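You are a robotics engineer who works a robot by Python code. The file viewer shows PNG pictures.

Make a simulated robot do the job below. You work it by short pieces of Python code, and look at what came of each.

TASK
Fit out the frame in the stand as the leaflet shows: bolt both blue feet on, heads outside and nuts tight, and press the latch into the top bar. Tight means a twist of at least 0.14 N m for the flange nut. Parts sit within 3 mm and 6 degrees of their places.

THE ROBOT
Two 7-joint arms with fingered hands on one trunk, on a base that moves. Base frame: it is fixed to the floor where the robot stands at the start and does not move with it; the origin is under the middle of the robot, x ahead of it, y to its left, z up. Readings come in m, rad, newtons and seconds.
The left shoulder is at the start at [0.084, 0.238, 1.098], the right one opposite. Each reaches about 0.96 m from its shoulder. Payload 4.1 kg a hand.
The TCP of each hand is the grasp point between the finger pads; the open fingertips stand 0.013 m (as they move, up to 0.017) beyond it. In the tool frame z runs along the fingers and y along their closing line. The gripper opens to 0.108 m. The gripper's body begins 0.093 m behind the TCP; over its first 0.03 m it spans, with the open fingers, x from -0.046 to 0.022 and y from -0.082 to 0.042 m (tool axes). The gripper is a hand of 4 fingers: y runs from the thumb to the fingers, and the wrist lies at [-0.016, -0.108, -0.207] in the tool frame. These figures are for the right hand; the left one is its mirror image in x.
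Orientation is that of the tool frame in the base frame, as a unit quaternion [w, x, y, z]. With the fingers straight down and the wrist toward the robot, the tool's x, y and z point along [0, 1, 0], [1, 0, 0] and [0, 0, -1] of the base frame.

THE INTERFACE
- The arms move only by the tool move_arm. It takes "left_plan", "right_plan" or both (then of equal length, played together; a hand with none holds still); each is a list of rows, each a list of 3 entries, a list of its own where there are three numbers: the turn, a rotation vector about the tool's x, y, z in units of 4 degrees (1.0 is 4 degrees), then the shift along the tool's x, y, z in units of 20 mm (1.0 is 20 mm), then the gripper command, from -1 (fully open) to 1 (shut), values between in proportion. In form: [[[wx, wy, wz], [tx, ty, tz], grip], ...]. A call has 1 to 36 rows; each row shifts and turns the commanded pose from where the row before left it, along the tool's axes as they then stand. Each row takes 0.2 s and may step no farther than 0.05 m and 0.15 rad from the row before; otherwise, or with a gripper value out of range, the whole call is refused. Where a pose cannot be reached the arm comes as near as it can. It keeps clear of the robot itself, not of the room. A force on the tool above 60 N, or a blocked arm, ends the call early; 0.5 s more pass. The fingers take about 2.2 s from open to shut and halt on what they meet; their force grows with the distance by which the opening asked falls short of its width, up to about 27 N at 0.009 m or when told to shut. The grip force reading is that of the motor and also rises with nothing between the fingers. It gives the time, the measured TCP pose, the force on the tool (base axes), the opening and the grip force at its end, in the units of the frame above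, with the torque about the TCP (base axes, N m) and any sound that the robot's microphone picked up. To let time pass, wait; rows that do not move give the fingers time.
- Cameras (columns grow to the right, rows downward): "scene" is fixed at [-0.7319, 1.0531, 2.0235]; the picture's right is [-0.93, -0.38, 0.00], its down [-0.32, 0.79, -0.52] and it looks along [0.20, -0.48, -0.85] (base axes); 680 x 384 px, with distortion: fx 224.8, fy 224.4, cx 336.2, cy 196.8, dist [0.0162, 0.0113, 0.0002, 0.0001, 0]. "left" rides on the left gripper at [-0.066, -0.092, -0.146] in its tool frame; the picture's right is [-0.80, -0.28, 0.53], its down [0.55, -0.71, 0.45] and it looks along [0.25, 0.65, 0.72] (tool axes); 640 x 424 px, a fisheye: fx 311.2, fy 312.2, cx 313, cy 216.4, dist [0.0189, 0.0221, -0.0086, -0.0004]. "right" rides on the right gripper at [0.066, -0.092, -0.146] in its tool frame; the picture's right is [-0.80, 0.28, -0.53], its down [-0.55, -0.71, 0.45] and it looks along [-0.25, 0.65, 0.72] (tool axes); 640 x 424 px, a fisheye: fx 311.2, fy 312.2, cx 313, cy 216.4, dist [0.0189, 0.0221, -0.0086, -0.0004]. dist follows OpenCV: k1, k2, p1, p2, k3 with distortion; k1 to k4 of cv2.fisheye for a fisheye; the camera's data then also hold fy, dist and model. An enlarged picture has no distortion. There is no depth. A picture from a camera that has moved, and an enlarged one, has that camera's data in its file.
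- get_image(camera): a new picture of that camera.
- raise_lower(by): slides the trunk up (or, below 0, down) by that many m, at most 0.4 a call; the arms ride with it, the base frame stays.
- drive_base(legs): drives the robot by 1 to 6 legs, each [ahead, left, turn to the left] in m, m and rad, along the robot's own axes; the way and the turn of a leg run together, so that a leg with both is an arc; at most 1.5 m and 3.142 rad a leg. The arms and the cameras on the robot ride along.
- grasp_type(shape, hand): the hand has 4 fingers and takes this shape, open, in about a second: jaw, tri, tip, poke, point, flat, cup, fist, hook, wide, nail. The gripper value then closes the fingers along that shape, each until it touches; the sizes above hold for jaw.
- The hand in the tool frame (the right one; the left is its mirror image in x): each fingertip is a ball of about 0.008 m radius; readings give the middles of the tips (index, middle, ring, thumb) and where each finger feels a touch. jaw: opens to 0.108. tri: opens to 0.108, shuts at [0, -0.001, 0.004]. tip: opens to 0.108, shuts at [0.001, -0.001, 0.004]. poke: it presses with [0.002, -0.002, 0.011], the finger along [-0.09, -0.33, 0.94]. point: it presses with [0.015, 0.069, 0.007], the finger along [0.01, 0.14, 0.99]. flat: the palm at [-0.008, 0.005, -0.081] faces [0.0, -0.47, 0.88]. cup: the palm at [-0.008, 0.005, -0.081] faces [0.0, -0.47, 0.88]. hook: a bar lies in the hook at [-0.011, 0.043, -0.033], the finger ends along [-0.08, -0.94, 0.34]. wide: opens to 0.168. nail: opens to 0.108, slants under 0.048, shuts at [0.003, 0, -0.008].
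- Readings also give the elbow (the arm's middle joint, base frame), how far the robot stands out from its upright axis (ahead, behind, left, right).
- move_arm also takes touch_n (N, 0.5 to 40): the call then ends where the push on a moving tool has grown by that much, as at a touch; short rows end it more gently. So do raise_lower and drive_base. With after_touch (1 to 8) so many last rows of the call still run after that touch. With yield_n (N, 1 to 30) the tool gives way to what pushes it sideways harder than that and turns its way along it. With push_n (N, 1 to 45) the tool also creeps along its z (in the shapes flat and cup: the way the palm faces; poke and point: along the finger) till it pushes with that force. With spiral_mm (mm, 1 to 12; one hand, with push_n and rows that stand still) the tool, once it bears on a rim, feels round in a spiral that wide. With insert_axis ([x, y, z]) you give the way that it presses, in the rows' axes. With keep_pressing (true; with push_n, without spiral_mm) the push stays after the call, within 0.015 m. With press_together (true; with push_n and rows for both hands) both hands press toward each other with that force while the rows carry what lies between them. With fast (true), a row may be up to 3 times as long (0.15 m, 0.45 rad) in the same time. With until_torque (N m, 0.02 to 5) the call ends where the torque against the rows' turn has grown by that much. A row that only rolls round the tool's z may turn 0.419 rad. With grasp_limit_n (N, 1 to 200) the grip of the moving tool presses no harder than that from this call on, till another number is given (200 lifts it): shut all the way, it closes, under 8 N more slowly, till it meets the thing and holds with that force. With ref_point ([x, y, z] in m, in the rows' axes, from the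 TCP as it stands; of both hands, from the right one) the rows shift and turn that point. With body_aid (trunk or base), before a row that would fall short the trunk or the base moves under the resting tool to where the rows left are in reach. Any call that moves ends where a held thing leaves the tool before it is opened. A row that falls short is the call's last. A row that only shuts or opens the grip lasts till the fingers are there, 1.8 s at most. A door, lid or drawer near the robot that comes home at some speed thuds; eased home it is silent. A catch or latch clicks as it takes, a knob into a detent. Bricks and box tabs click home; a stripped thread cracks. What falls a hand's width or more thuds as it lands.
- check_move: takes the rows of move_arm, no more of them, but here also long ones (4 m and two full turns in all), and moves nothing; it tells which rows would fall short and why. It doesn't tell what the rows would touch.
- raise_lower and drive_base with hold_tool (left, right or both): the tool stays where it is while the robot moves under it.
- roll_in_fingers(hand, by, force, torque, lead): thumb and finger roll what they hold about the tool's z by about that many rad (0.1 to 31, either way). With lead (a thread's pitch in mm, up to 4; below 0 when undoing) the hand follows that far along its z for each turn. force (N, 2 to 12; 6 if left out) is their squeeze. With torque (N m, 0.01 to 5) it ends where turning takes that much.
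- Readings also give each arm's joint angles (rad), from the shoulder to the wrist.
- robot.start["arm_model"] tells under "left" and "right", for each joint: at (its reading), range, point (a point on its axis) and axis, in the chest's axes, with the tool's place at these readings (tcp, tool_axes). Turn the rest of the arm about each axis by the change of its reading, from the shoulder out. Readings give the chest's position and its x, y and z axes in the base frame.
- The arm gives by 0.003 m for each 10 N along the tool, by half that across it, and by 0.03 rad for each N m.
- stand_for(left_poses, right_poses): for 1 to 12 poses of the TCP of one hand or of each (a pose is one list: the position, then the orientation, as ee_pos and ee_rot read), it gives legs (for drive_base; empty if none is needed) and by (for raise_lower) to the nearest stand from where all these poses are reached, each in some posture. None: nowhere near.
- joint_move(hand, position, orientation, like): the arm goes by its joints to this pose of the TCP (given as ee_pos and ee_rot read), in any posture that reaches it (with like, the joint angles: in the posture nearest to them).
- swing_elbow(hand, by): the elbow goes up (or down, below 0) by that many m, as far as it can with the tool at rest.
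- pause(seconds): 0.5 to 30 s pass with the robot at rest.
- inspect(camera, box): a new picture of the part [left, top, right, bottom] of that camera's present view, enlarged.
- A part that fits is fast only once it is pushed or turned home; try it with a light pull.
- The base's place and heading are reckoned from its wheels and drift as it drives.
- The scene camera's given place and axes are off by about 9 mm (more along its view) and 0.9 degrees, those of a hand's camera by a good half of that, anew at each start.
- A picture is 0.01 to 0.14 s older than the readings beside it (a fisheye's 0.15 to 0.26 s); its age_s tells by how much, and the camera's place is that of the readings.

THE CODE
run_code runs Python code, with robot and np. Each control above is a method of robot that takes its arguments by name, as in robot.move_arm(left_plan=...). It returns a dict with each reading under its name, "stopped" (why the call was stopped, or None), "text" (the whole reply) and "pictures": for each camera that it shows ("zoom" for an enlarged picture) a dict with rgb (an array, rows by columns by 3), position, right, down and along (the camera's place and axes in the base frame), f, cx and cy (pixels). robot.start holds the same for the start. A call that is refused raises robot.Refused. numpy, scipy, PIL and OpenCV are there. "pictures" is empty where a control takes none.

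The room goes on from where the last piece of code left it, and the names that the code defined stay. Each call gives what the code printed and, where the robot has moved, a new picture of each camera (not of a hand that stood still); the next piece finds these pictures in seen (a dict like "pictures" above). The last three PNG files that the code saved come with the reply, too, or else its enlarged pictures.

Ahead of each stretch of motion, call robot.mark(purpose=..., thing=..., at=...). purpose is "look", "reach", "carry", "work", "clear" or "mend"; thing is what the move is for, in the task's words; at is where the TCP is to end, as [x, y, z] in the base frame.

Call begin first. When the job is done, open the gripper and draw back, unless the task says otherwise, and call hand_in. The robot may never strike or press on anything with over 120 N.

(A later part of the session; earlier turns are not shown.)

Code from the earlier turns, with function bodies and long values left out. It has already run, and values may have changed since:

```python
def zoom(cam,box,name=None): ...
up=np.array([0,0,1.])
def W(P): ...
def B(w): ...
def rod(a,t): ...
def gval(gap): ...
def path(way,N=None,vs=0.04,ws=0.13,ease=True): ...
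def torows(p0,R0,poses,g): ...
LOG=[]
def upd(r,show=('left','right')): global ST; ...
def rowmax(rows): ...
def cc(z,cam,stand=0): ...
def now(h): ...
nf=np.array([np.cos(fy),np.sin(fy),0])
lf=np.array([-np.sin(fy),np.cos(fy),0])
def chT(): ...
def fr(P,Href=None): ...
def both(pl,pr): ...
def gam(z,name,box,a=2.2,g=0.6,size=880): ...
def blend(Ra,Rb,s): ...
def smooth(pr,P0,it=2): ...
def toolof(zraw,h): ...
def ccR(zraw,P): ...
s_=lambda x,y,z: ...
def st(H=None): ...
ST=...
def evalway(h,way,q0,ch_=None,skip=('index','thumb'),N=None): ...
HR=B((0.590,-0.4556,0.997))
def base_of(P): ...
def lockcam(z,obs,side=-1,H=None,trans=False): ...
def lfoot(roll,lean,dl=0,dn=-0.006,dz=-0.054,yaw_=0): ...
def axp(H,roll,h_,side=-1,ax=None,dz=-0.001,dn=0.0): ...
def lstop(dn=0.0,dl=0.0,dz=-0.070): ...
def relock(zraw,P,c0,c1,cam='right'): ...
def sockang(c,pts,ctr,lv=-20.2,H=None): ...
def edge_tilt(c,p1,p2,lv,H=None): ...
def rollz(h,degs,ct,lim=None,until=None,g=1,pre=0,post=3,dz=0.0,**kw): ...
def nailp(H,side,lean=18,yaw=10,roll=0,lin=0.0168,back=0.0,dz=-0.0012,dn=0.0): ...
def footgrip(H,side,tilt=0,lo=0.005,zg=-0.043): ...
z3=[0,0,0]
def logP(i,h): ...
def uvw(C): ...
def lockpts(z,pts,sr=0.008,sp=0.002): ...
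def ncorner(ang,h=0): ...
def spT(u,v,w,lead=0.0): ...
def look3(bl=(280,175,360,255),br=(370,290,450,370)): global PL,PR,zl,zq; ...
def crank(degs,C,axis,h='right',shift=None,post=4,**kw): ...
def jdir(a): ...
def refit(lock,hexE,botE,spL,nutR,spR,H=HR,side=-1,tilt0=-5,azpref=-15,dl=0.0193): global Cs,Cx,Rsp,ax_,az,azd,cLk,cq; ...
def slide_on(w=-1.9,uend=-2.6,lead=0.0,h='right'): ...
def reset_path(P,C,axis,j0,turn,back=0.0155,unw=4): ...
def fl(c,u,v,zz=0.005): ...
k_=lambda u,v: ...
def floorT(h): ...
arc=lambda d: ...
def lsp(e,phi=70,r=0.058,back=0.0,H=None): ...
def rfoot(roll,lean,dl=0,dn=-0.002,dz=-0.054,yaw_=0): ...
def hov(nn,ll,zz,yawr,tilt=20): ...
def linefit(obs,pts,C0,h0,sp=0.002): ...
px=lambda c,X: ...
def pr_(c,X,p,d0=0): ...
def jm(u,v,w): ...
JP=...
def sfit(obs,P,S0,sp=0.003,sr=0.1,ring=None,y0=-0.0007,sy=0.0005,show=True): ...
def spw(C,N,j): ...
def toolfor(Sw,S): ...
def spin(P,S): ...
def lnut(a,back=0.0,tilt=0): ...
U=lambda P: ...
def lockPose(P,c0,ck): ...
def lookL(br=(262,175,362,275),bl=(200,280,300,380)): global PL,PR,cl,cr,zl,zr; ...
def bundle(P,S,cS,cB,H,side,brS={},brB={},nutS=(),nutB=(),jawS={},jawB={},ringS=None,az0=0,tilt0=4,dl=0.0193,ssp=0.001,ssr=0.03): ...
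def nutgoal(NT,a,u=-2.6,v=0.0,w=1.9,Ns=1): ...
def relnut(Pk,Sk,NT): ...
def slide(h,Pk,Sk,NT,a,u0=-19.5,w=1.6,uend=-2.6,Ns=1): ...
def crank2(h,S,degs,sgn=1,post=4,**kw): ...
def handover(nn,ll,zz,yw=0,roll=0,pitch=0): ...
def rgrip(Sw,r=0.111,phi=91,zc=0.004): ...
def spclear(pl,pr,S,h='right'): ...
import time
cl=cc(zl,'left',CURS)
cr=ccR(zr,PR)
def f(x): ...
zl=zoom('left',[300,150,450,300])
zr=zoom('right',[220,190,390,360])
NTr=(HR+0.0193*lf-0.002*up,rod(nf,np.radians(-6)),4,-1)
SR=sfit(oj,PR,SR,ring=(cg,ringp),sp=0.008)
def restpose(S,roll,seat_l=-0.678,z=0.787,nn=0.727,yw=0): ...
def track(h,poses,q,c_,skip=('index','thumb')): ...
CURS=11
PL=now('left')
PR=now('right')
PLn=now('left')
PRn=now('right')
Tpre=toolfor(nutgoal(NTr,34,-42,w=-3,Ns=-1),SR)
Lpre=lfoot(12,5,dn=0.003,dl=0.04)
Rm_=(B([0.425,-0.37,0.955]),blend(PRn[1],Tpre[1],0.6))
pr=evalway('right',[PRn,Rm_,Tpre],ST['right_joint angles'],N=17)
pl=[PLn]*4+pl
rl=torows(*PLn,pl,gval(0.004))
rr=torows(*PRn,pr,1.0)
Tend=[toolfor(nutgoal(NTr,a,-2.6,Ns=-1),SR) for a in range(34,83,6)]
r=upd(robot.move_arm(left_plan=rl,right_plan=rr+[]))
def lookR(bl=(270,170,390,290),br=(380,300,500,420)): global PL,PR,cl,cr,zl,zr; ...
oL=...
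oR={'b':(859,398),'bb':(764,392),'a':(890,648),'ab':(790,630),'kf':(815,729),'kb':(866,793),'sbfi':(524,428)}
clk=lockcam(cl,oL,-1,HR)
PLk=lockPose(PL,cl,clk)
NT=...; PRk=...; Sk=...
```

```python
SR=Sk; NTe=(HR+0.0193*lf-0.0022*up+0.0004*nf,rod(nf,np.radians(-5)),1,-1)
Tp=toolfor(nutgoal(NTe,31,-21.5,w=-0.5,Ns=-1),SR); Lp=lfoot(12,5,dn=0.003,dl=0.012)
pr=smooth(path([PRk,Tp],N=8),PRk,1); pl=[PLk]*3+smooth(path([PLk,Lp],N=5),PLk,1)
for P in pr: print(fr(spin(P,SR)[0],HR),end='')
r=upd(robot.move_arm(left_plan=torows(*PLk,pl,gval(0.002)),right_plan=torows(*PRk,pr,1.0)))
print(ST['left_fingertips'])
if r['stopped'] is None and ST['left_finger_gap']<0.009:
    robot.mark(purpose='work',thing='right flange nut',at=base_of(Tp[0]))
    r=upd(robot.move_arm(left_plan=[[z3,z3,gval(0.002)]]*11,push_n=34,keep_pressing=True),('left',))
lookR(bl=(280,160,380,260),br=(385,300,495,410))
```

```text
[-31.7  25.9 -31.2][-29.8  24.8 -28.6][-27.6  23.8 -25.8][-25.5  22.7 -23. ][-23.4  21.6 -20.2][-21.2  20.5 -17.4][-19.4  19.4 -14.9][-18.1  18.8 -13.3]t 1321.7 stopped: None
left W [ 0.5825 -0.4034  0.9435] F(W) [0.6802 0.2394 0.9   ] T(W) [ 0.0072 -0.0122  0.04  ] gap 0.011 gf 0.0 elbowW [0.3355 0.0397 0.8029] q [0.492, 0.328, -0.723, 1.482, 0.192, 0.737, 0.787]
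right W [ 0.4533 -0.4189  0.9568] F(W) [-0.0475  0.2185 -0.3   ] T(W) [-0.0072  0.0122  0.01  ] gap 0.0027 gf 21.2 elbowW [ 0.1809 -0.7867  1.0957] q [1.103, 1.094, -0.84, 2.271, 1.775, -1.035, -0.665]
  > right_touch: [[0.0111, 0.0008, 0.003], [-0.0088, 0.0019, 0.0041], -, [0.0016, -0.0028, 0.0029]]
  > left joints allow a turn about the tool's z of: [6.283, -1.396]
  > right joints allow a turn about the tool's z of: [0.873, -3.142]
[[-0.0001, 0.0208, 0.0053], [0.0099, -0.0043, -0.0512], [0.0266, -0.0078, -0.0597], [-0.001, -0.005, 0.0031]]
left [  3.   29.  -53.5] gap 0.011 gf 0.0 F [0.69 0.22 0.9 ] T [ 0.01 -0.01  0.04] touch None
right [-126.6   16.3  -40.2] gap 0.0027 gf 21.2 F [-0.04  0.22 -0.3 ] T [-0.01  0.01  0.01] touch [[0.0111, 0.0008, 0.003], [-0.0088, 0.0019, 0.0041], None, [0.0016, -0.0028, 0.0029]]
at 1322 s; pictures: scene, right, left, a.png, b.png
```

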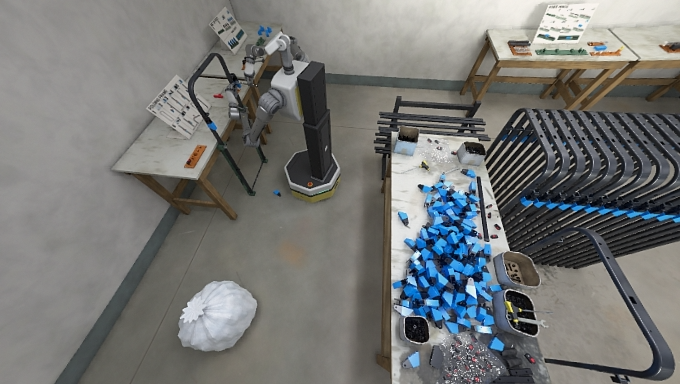

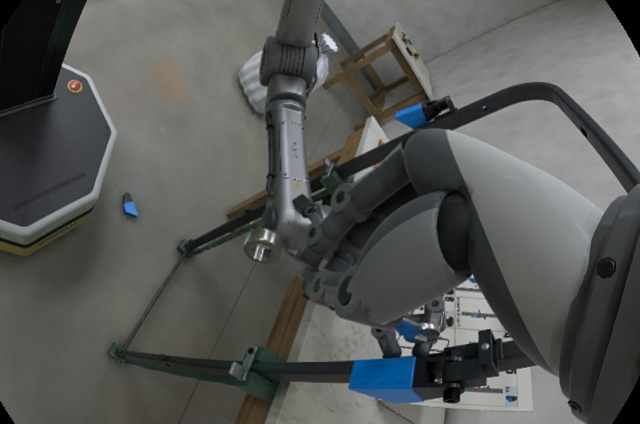

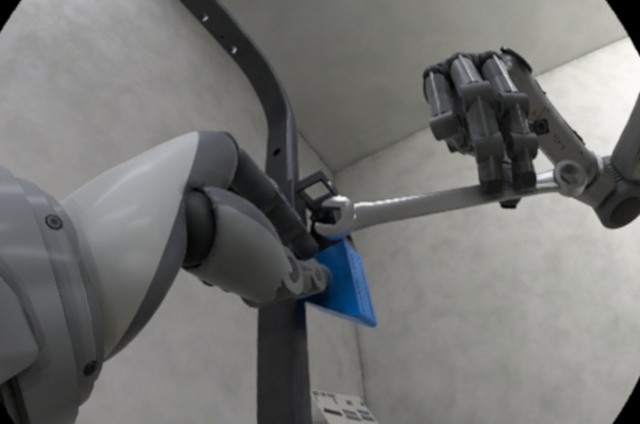

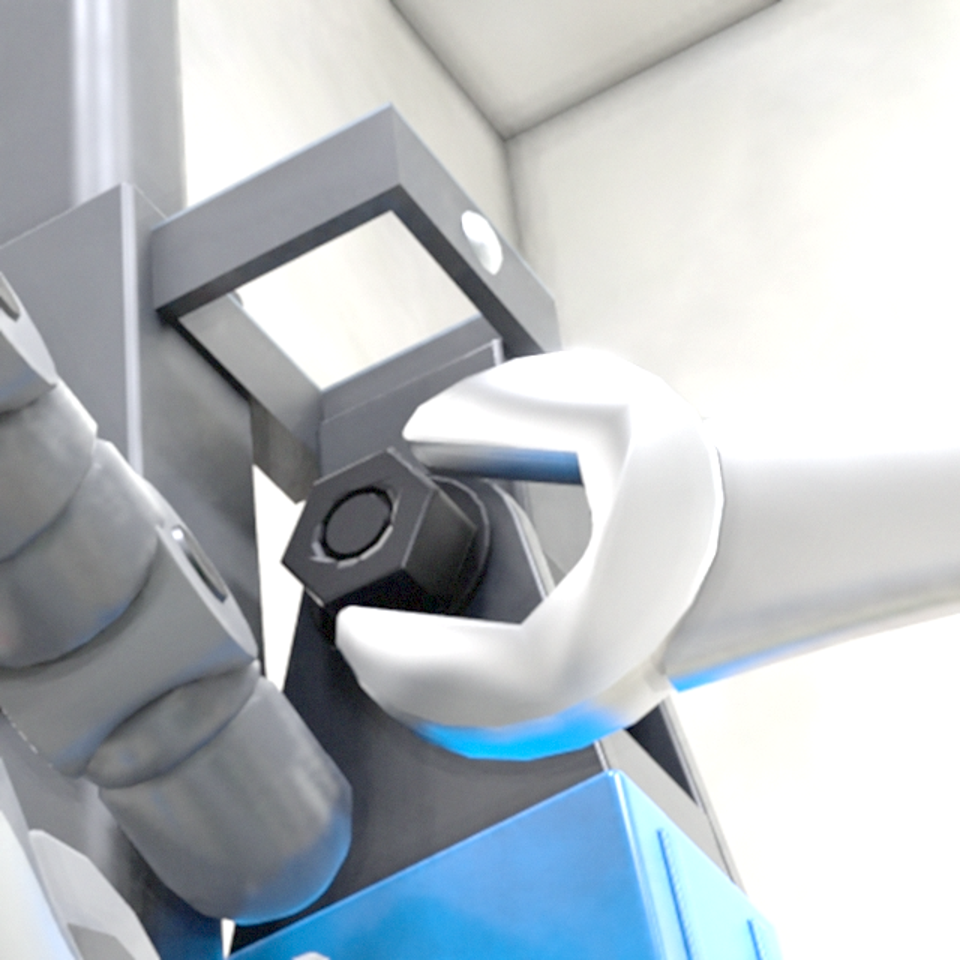

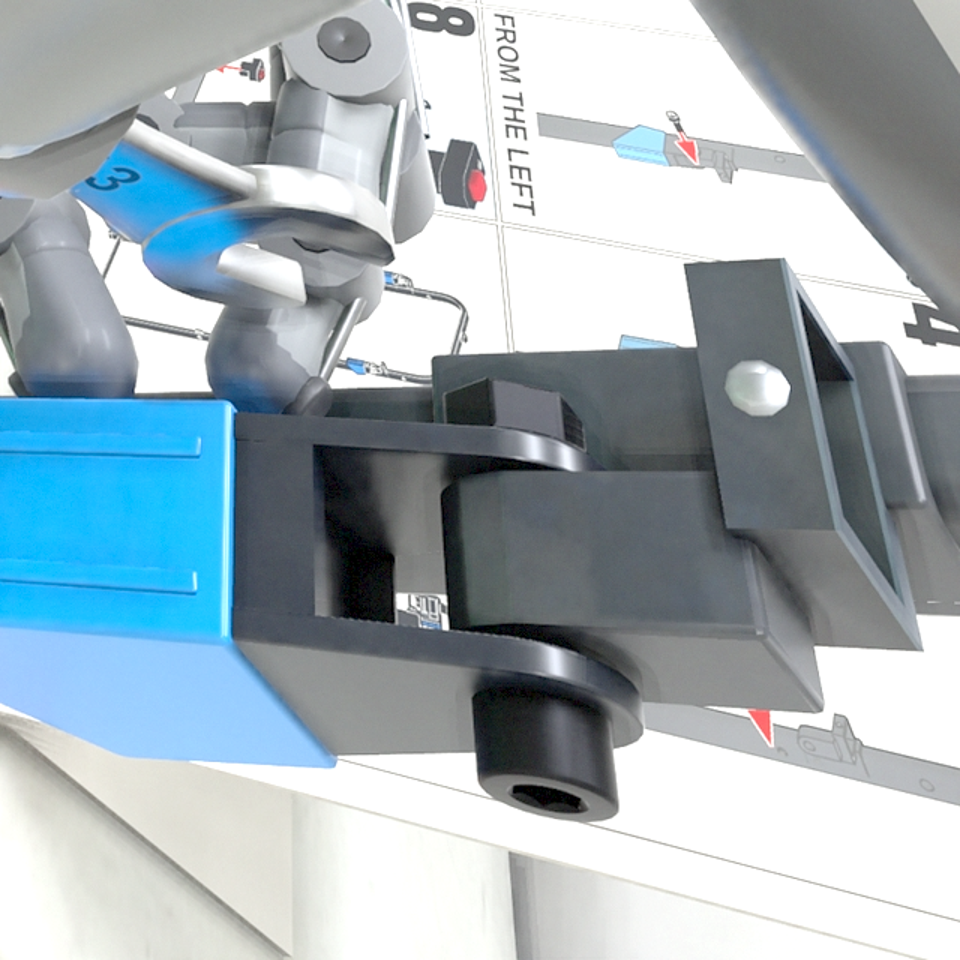

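```python
robot.mark(purpose='work',thing='right flange nut',at=base_of(Tp[0]))
r=upd(robot.move_arm(left_plan=[[z3,z3,gval(0.002)]]*2+[[z3,s_(0,-1,3),gval(0.002)]]*2),('left',)); print(ST['left_fingertips'])
r=upd(robot.move_arm(left_plan=[[z3,z3,gval(0.002)]]*10,push_n=34,keep_pressing=True),('left',)); print(ST['left_fingertips'])
lookR(bl=(280,150,380,250),br=(385,300,495,410))
zg=zoom('right',[235,215,295,275]); gam(zg,'c.png',[0,0,640,640],a=1.5,g=0.8,size=960); cg=ccR(zg,PR)
```

```text
t 1323.3 stopped: None
left W [ 0.5816 -0.409   0.9413] F(W) [ 0.2166 -0.3648  0.4   ] T(W) [-0.0025 -0.0097  0.01  ] gap 0.0002 gf 20.0 elbowW [0.3364 0.0374 0.801 ] q [0.497, 0.318, -0.726, 1.471, 0.19, 0.737, 0.78]
  > right_touch: [[0.01, 0.0005, 0.0028], [-0.0088, 0.0022, 0.0041], -, [0.002, -0.0021, 0.0031]]
  > left joints allow a turn about the tool's z of: [6.283, -1.396]
[[-0.0033, 0.0048, 0.0054], [0.0095, -0.0043, -0.0544], [0.0272, -0.0078, -0.0633], [-0.001, -0.006, 0.0039]]
t 1326.0 stopped: None
left W [ 0.5841 -0.4126  0.943 ] F(W) [-1.5924 33.4291 -0.6   ] T(W) [ 0.0458 -0.0633 -0.21  ] gap 0.0002 gf 20.2 elbowW [0.3414 0.0308 0.8035] q [0.517, 0.304, -0.731, 1.447, 0.195, 0.738, 0.78]
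  > left_touch: [[-0.0038, 0.0067, 0.0096], -, -, [-0.0038, -0.0072, 0.0103]]
  > right_touch: [[0.0106, -0.0005, 0.0046], [-0.0112, 0.0012, 0.0029], -, [0.0008, -0.0045, 0.0037]]
  > left joints allow a turn about the tool's z of: [6.283, -1.222]
[[-0.0024, 0.0046, 0.006], [0.0094, -0.0045, -0.0552], [0.0272, -0.0075, -0.0638], [-0.001, -0.006, 0.0039]]
left [  4.4  19.8 -54. ] gap 0.0002 gf 20.2 F [-0.86 33.46 -0.6 ] T [ 0.04 -0.06 -0.21] touch [[-0.0038, 0.0067, 0.0096], None, None, [-0.0038, -0.0072, 0.0103]]
right [-126.8   19.6  -39.5] gap 0.0014 gf 21.2 F [ 0.52 -0.35 -0.3 ] T [-0.02  0.01 -0.01] touch [[0.0106, -0.0005, 0.0046], [-0.0112, 0.0012, 0.0029], None, [0.0008, -0.0045, 0.0037]]
at 1326 s; pictures: scene, right, left, a.png, b.png, c.png
```

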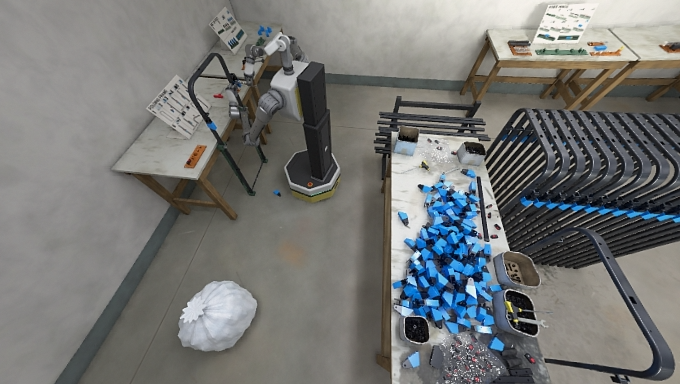

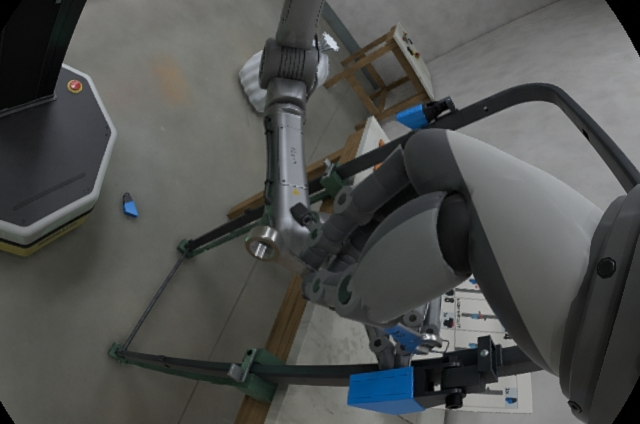

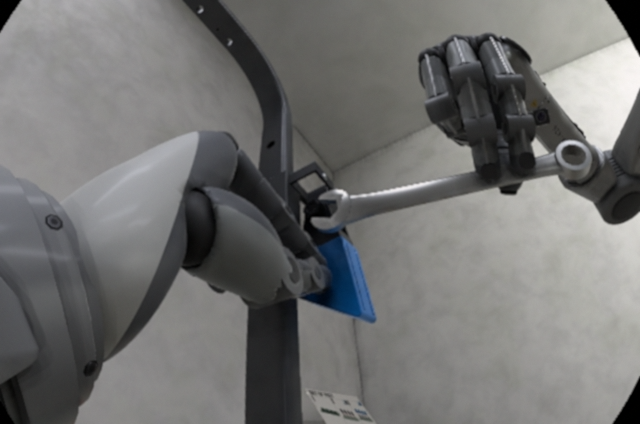

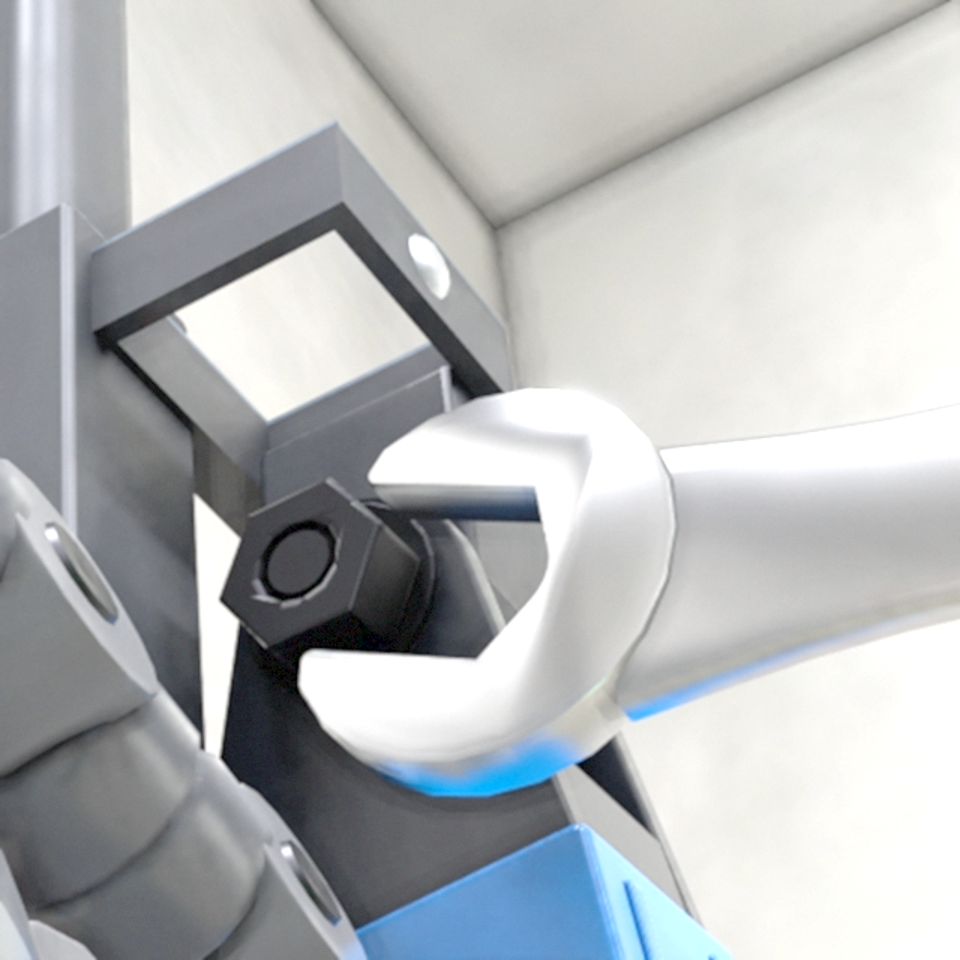

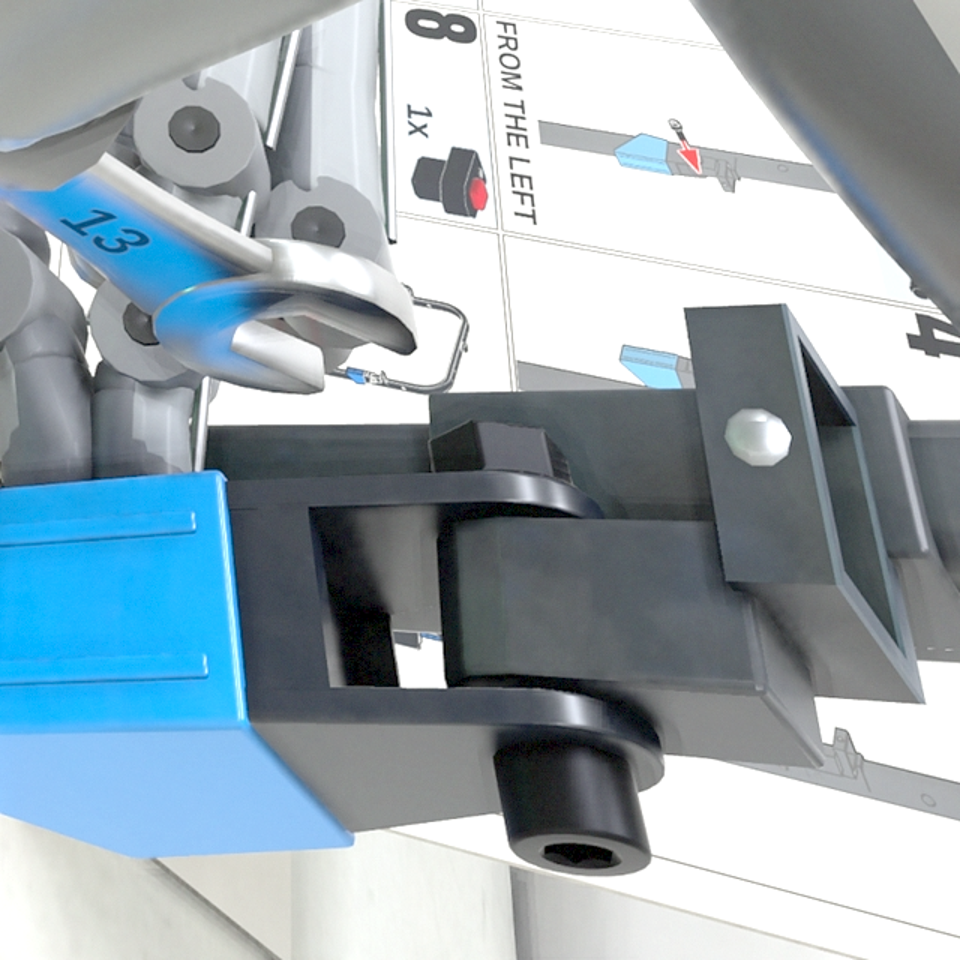

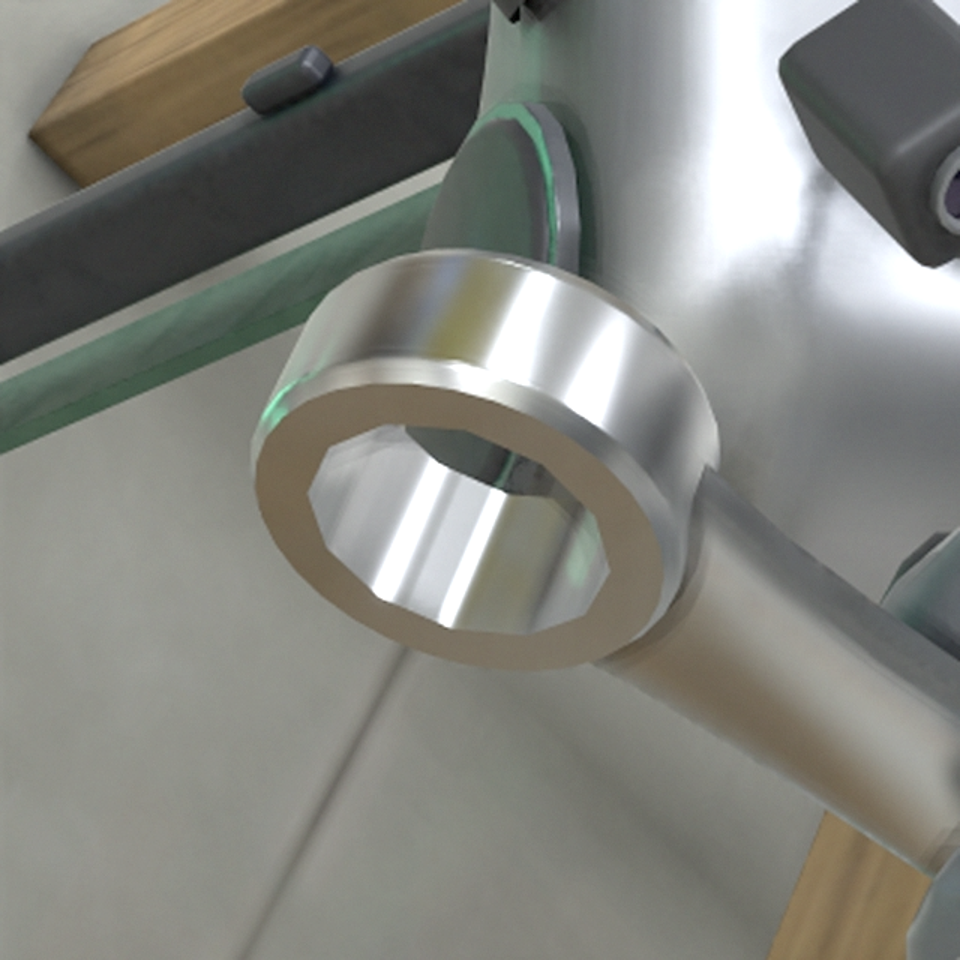

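```python
oL={'b':(337,122),'bb':(341,201),'a':(503,326),'db':(95,336),'stfi':(63,203),'kfi':(447,367)}
oR={'b':(784,305),'bb':(685,309),'a':(838,584),'ab':(726,582),'kf':(759,688),'kb':(824,766),'sbfi':(430,395),'c':(925,702)}
PRk,Sk,NT=bundle(PR,SR,cr,cl,HR,-1,brS=oR,brB=oL,nutB=[((328,479),120,0),((252,517),60,0),((219,599),0,0),((266,650),300,0),((349,611),240,0),((379,524),180,0),((421,559),180,5.3)],
  nutS=[((474,420),240,0),((545,428),180,0)],jawS={'pt':(413,353),'mh':(232,348),'mt':(323,390)},jawB={'ptf':(368,481),'phf':(534,487),'mhf':(475,659),'mtf':(305,650)},az0=2,tilt0=5,ssp=0.004,ssr=0.08,ringS=(cg,(458,529),0.0045))
relnut(PRk,Sk,NT)
ringp=[(307,495),(329,445),(385,423),(465,430),(540,463),(593,515),(609,573),(588,615),(528,635),(452,627),(378,597),(328,547)]
S1=sfit([(cr,(413,353),JP['pt']),(cr,(232,348),JP['mh']),(cr,(323,390),JP['mt'])],PR,Sk,ring=(cg,ringp),sp=0.008,sy=0.002)
print(ST['right_fingertips'])
z=zoom('left',[455,120,555,220]); gam(z,'a.png',[0,0,640,640],a=1.6,g=0.7,size=960)
```

```text
res [ 1.6  1.8  0.5  1.   1.1  0.3  1.8  0.4  0.5  0.6  2.5  1.8  1.2  1.6 18.7 24.1  1.1  0.6  0.9  1.1  1.5  1.2  1.9  1.4  1.1  3.4  1.2  1.   1.   0.7]
hand shift [ 0.5  2.4 -0.3] nut end [ 1.1 18.4 -0.3] tilt n -2.7 up -0.6 corner -0.6
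in hand: seat [-109.5   -1.    11. ] h [-0.999 -0.     0.053] N [-0.006 -0.993 -0.117] pinch [-109.8    1.7   -0. ]
jaw angle 29.6 (flats 29.4)  u -25.2 v -6.6 w -8.6 normal in nut frame [ 0.035 -0.999  0.018]
res [0.6  0.03 0.67] [-0.1  0.2  0.2 -0.1  0.  -0.3 -0.3  0.8  0.1 -0.5  0.8 -0.7 -0.7] dL -0.4 
seat [-108.5   -1.6   10.4] h [-0.998  0.004  0.061] N [-0.011 -0.993 -0.121] pinch on spanner [-108.7    0.5   -1.3]
[[0.0104, 0.0052, 0.0046], [-0.0107, 0.0062, 0.0043], [-0.0265, -0.0038, -0.0713], [0.001, -0.0087, 0.0022]]
at 1326 s; pictures: a.png
```

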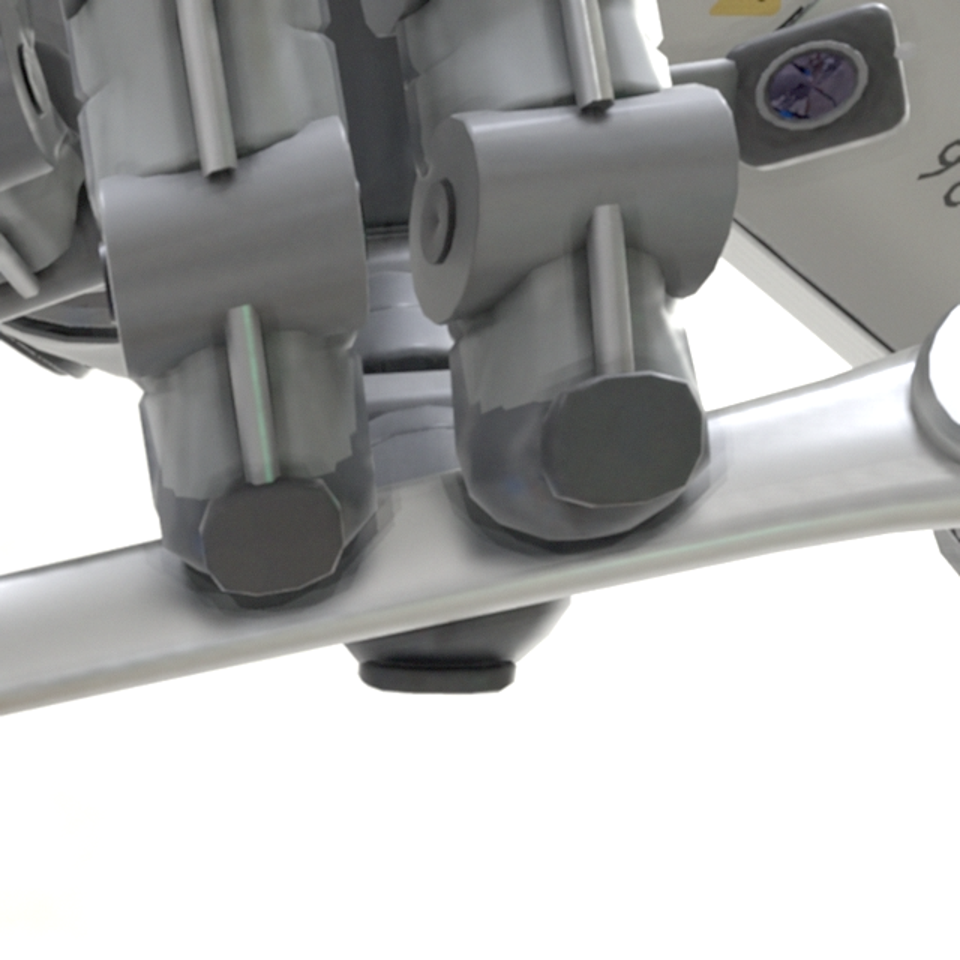

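```python
PRk,Sk,NT=bundle(PR,SR,cr,cl,HR,-1,brS=oR,brB=oL,nutB=[((328,479),120,0),((252,517),60,0),((219,599),0,0),((266,650),300,0),((349,611),240,0),((379,524),180,0),((421,559),180,5.3)],
  nutS=[((474,420),180,0),((545,428),120,0),((432,437),240,0)],jawS={'pt':(413,353),'mh':(232,348),'mt':(323,390)},jawB={'ptf':(368,481),'phf':(534,487),'mhf':(475,659),'mtf':(305,650)},az0=2,tilt0=5,ssp=0.004,ssr=0.08,ringS=(cg,(458,529),0.0045))
relnut(PRk,Sk,NT)
```

```text
res [1.1 1.2 0.8 0.5 1.  0.5 1.1 1.1 0.7 0.3 1.3 1.7 0.8 0.8 1.3 0.5 0.7 1.4 0.2 0.6 0.3 0.3 1.  1.6 3.2 1.1 1.2 1.5 0.1 0.4 0.2]
hand shift [ 0.1  2.2 -0.2] nut end [ 0.4 19.2 -2.2] tilt n -4.6 up -0.3 corner 0.6
in hand: seat [-109.6   -1.1   11.8] h [-0.999 -0.002  0.057] N [-0.006 -0.99  -0.138] pinch [-109.9    2.1    0. ]
jaw angle 29.5 (flats 30.6)  u -23.8 v -5.5 w -8.3 normal in nut frame [ 0.026 -1.     0.004]
at 1326 s; pictures: none, as the robot has not moved
```

```python
SR=Sk; Pa=toolfor(nutgoal(NT,30.6,-20.0,0,1.0,-1),SR)
r=upd(robot.move_arm(right_plan=torows(*PRk,path([PRk,Pa],N=3,ease=False)+[Pa],1.0)),('right',)); time.sleep(0.25)
lookR(bl=(280,150,380,250),br=(385,300,495,410))
zg=zoom('right',[235,215,295,275]); gam(zg,'c.png',[0,0,640,640],a=1.5,g=0.8,size=960); cg=ccR(zg,PR)
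```

```text
t 1328.1 stopped: None
right W [ 0.4543 -0.4245  0.961 ] F(W) [-0.3344  1.1172  0.2   ] T(W) [-0.012  0.034 -0.04 ] gap 0.0013 gf 21.4 elbowW [ 0.1731 -0.7947  1.1003] q [1.086, 1.126, -0.82, 2.283, 1.765, -1.012, -0.658]
  > right_touch: [[0.0107, -0.0004, 0.004], [-0.0115, 0.0008, 0.0037], -, [0.0009, -0.0036, 0.0032]]
  > right joints allow a turn about the tool's z of: [0.698, -3.142]
left [  4.3  19.6 -53.6] gap 0.0002 gf 20.3 F [ 0.47 34.85  0.6 ] T [-0.05 -0.08 -0.16] touch None
right [-125.6   10.7  -36. ] gap 0.0013 gf 21.4 F [-0.31  1.12  0.2 ] T [-0.01  0.03 -0.04] touch [[0.0107, -0.0004, 0.004], [-0.0115, 0.0008, 0.0037], None, [0.0009, -0.0036, 0.0032]]
at 1328 s; pictures: scene, right, a.png, b.png, c.png
```

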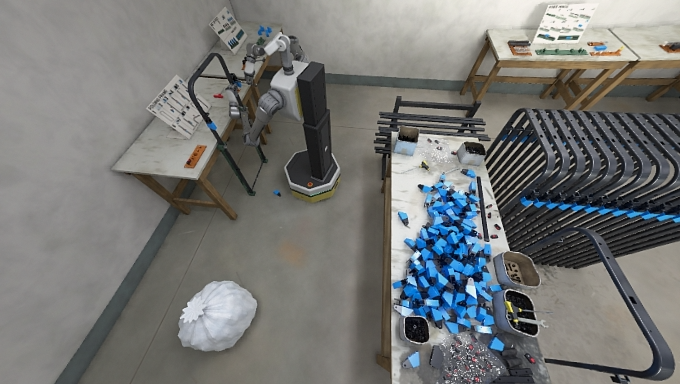

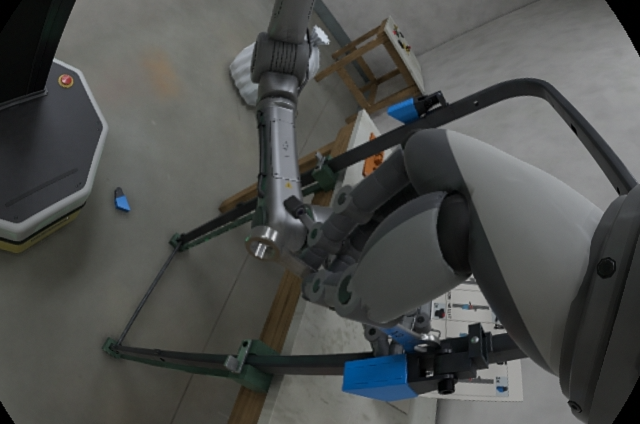

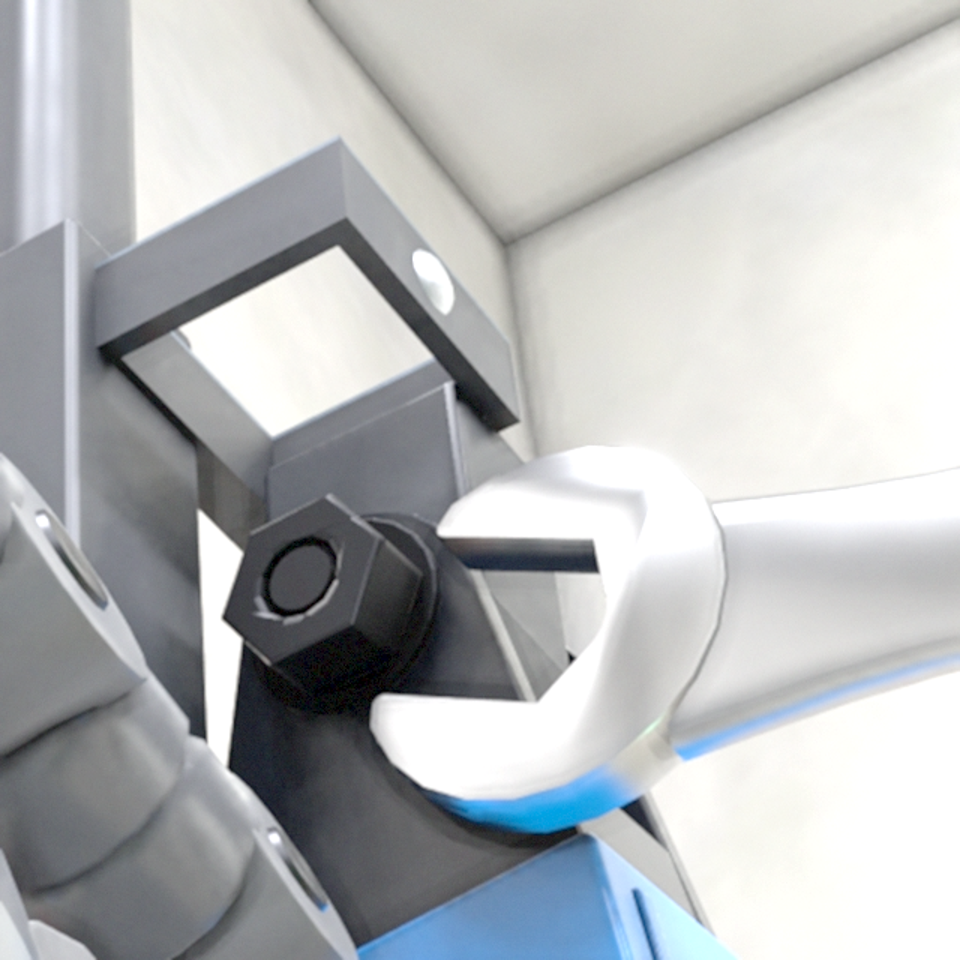

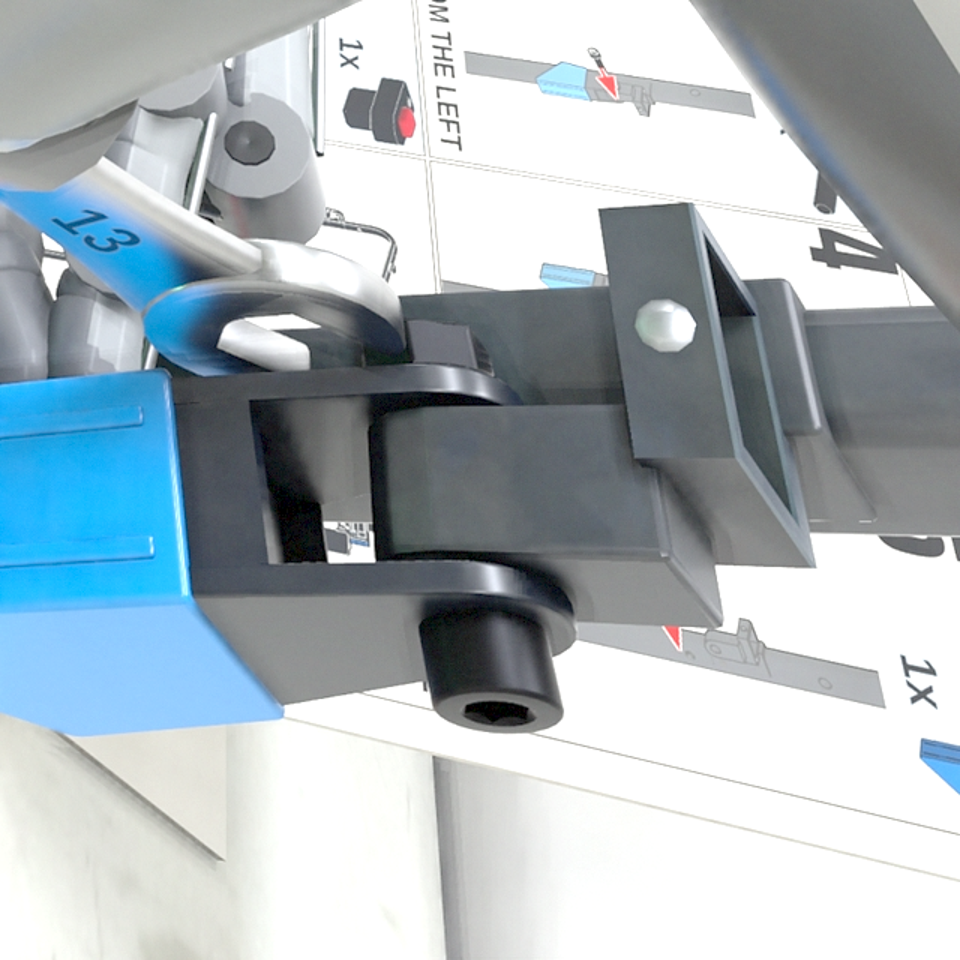

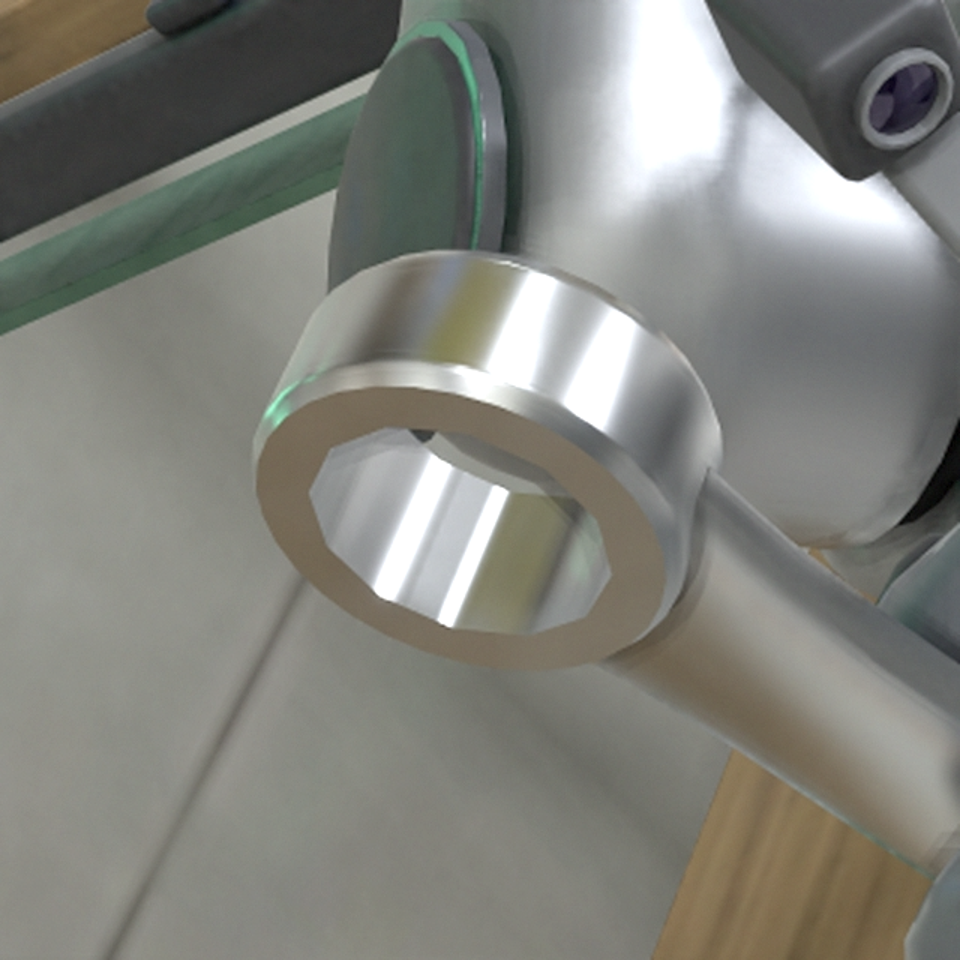

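```python
oL={'b':(340,137),'bb':(345,217),'a':(511,346),'ab':(521,421),'db':(99,350),'stfi':(68,218),'kfi':(452,383)}
oR={'b':(693,203),'bb':(599,209),'a':(742,458),'ab':(635,459),'kf':(666,556),'kb':(722,625),'c':(816,566)}
PRk,Sk,NT=bundle(PR,SR,cr,cl,HR,-1,brS=oR,brB=oL,nutB=[((330,495),120,0),((254,533),60,0),((223,616),0,0),((270,666),300,0),((352,627),240,0),((382,540),180,0),((423,574),180,5.3)],
  nutS=[((468,325),120,0)],jawS={'pt':(401,352),'mh':(219,345)},jawB={'ptf':(438,534),'phf':(593,541),'mhf':(536,701),'mtf':(378,695)},az0=1,tilt0=5,ssp=0.003,ssr=0.05,ringS=(cg,(460,531),0.0045))
relnut(PRk,Sk,NT); SR=Sk
zs0=zoom('right',[426,366,458,398]); gam(zs0,'c.png',[0,0,640,640],a=3,g=0.6,size=960); cs0=ccR(zs0,PR)
r=slide('right',PRk,Sk,NT,NT[2]+30,u0=-18.3,w=1.4,uend=-2.3,Ns=-1); time.sleep(0.25)
lookR(bl=(275,155,365,245),br=(385,300,495,410))
```

```text
res [1.2 1.3 1.  0.9 0.6 0.5 0.9 0.5 0.4 0.5 0.5 1.6 0.9 0.8 1.5 1.5 0.3 0.8 0.2 0.1 0.8 1.1 3.4 1.1 1.7 0.4 0.6 0.7]
hand shift [0.5 2.4 0.4] nut end [ 0.5 19.3 -2.4] tilt n -4.7 up -0.6 corner 0.1
in hand: seat [-109.5   -0.9   13.4] h [-0.998  0.001  0.068] N [-0.01  -0.992 -0.13 ] pinch [-109.9    2.4    0. ]
jaw angle 30.2 (flats 30.1)  u -20.7 v -1.7 w 3.5 normal in nut frame [ 0.003 -1.    -0.015]
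t 1330.7 stopped: None
right W [ 0.4707 -0.4203  0.9729] F(W) [ 0.1007  0.7999 -1.1   ] T(W) [0.0293 0.0338 0.06  ] gap 0.0013 gf 21.0 elbowW [ 0.1869 -0.7843  1.1067] q [1.127, 1.096, -0.829, 2.246, 1.754, -1.04, -0.63]
  > left_touch: [-, -, -, [-0.0044, -0.0064, 0.0098]]
  > right_touch: [[0.009, -0.0004, 0.0037], [-0.011, 0.0011, 0.0041], -, [0.0012, -0.0042, 0.003]]
  > right joints allow a turn about the tool's z of: [1.047, -3.142]
left [  4.6  19.6 -55. ] gap 0.0002 gf 20.2 F [-0.34 34.56  0.2 ] T [ 0.19 -0.09 -0.24] touch [None, None, None, [-0.0044, -0.0064, 0.0098]]
right [-109.2   14.6  -24.1] gap 0.0013 gf 21.0 F [ 0.12  0.8  -1.1 ] T [0.03 0.03 0.06] touch [[0.009, -0.0004, 0.0037], [-0.011, 0.0011, 0.0041], None, [0.0012, -0.0042, 0.003]]
at 1331 s; pictures: scene, right, c.png, a.png, b.png
```

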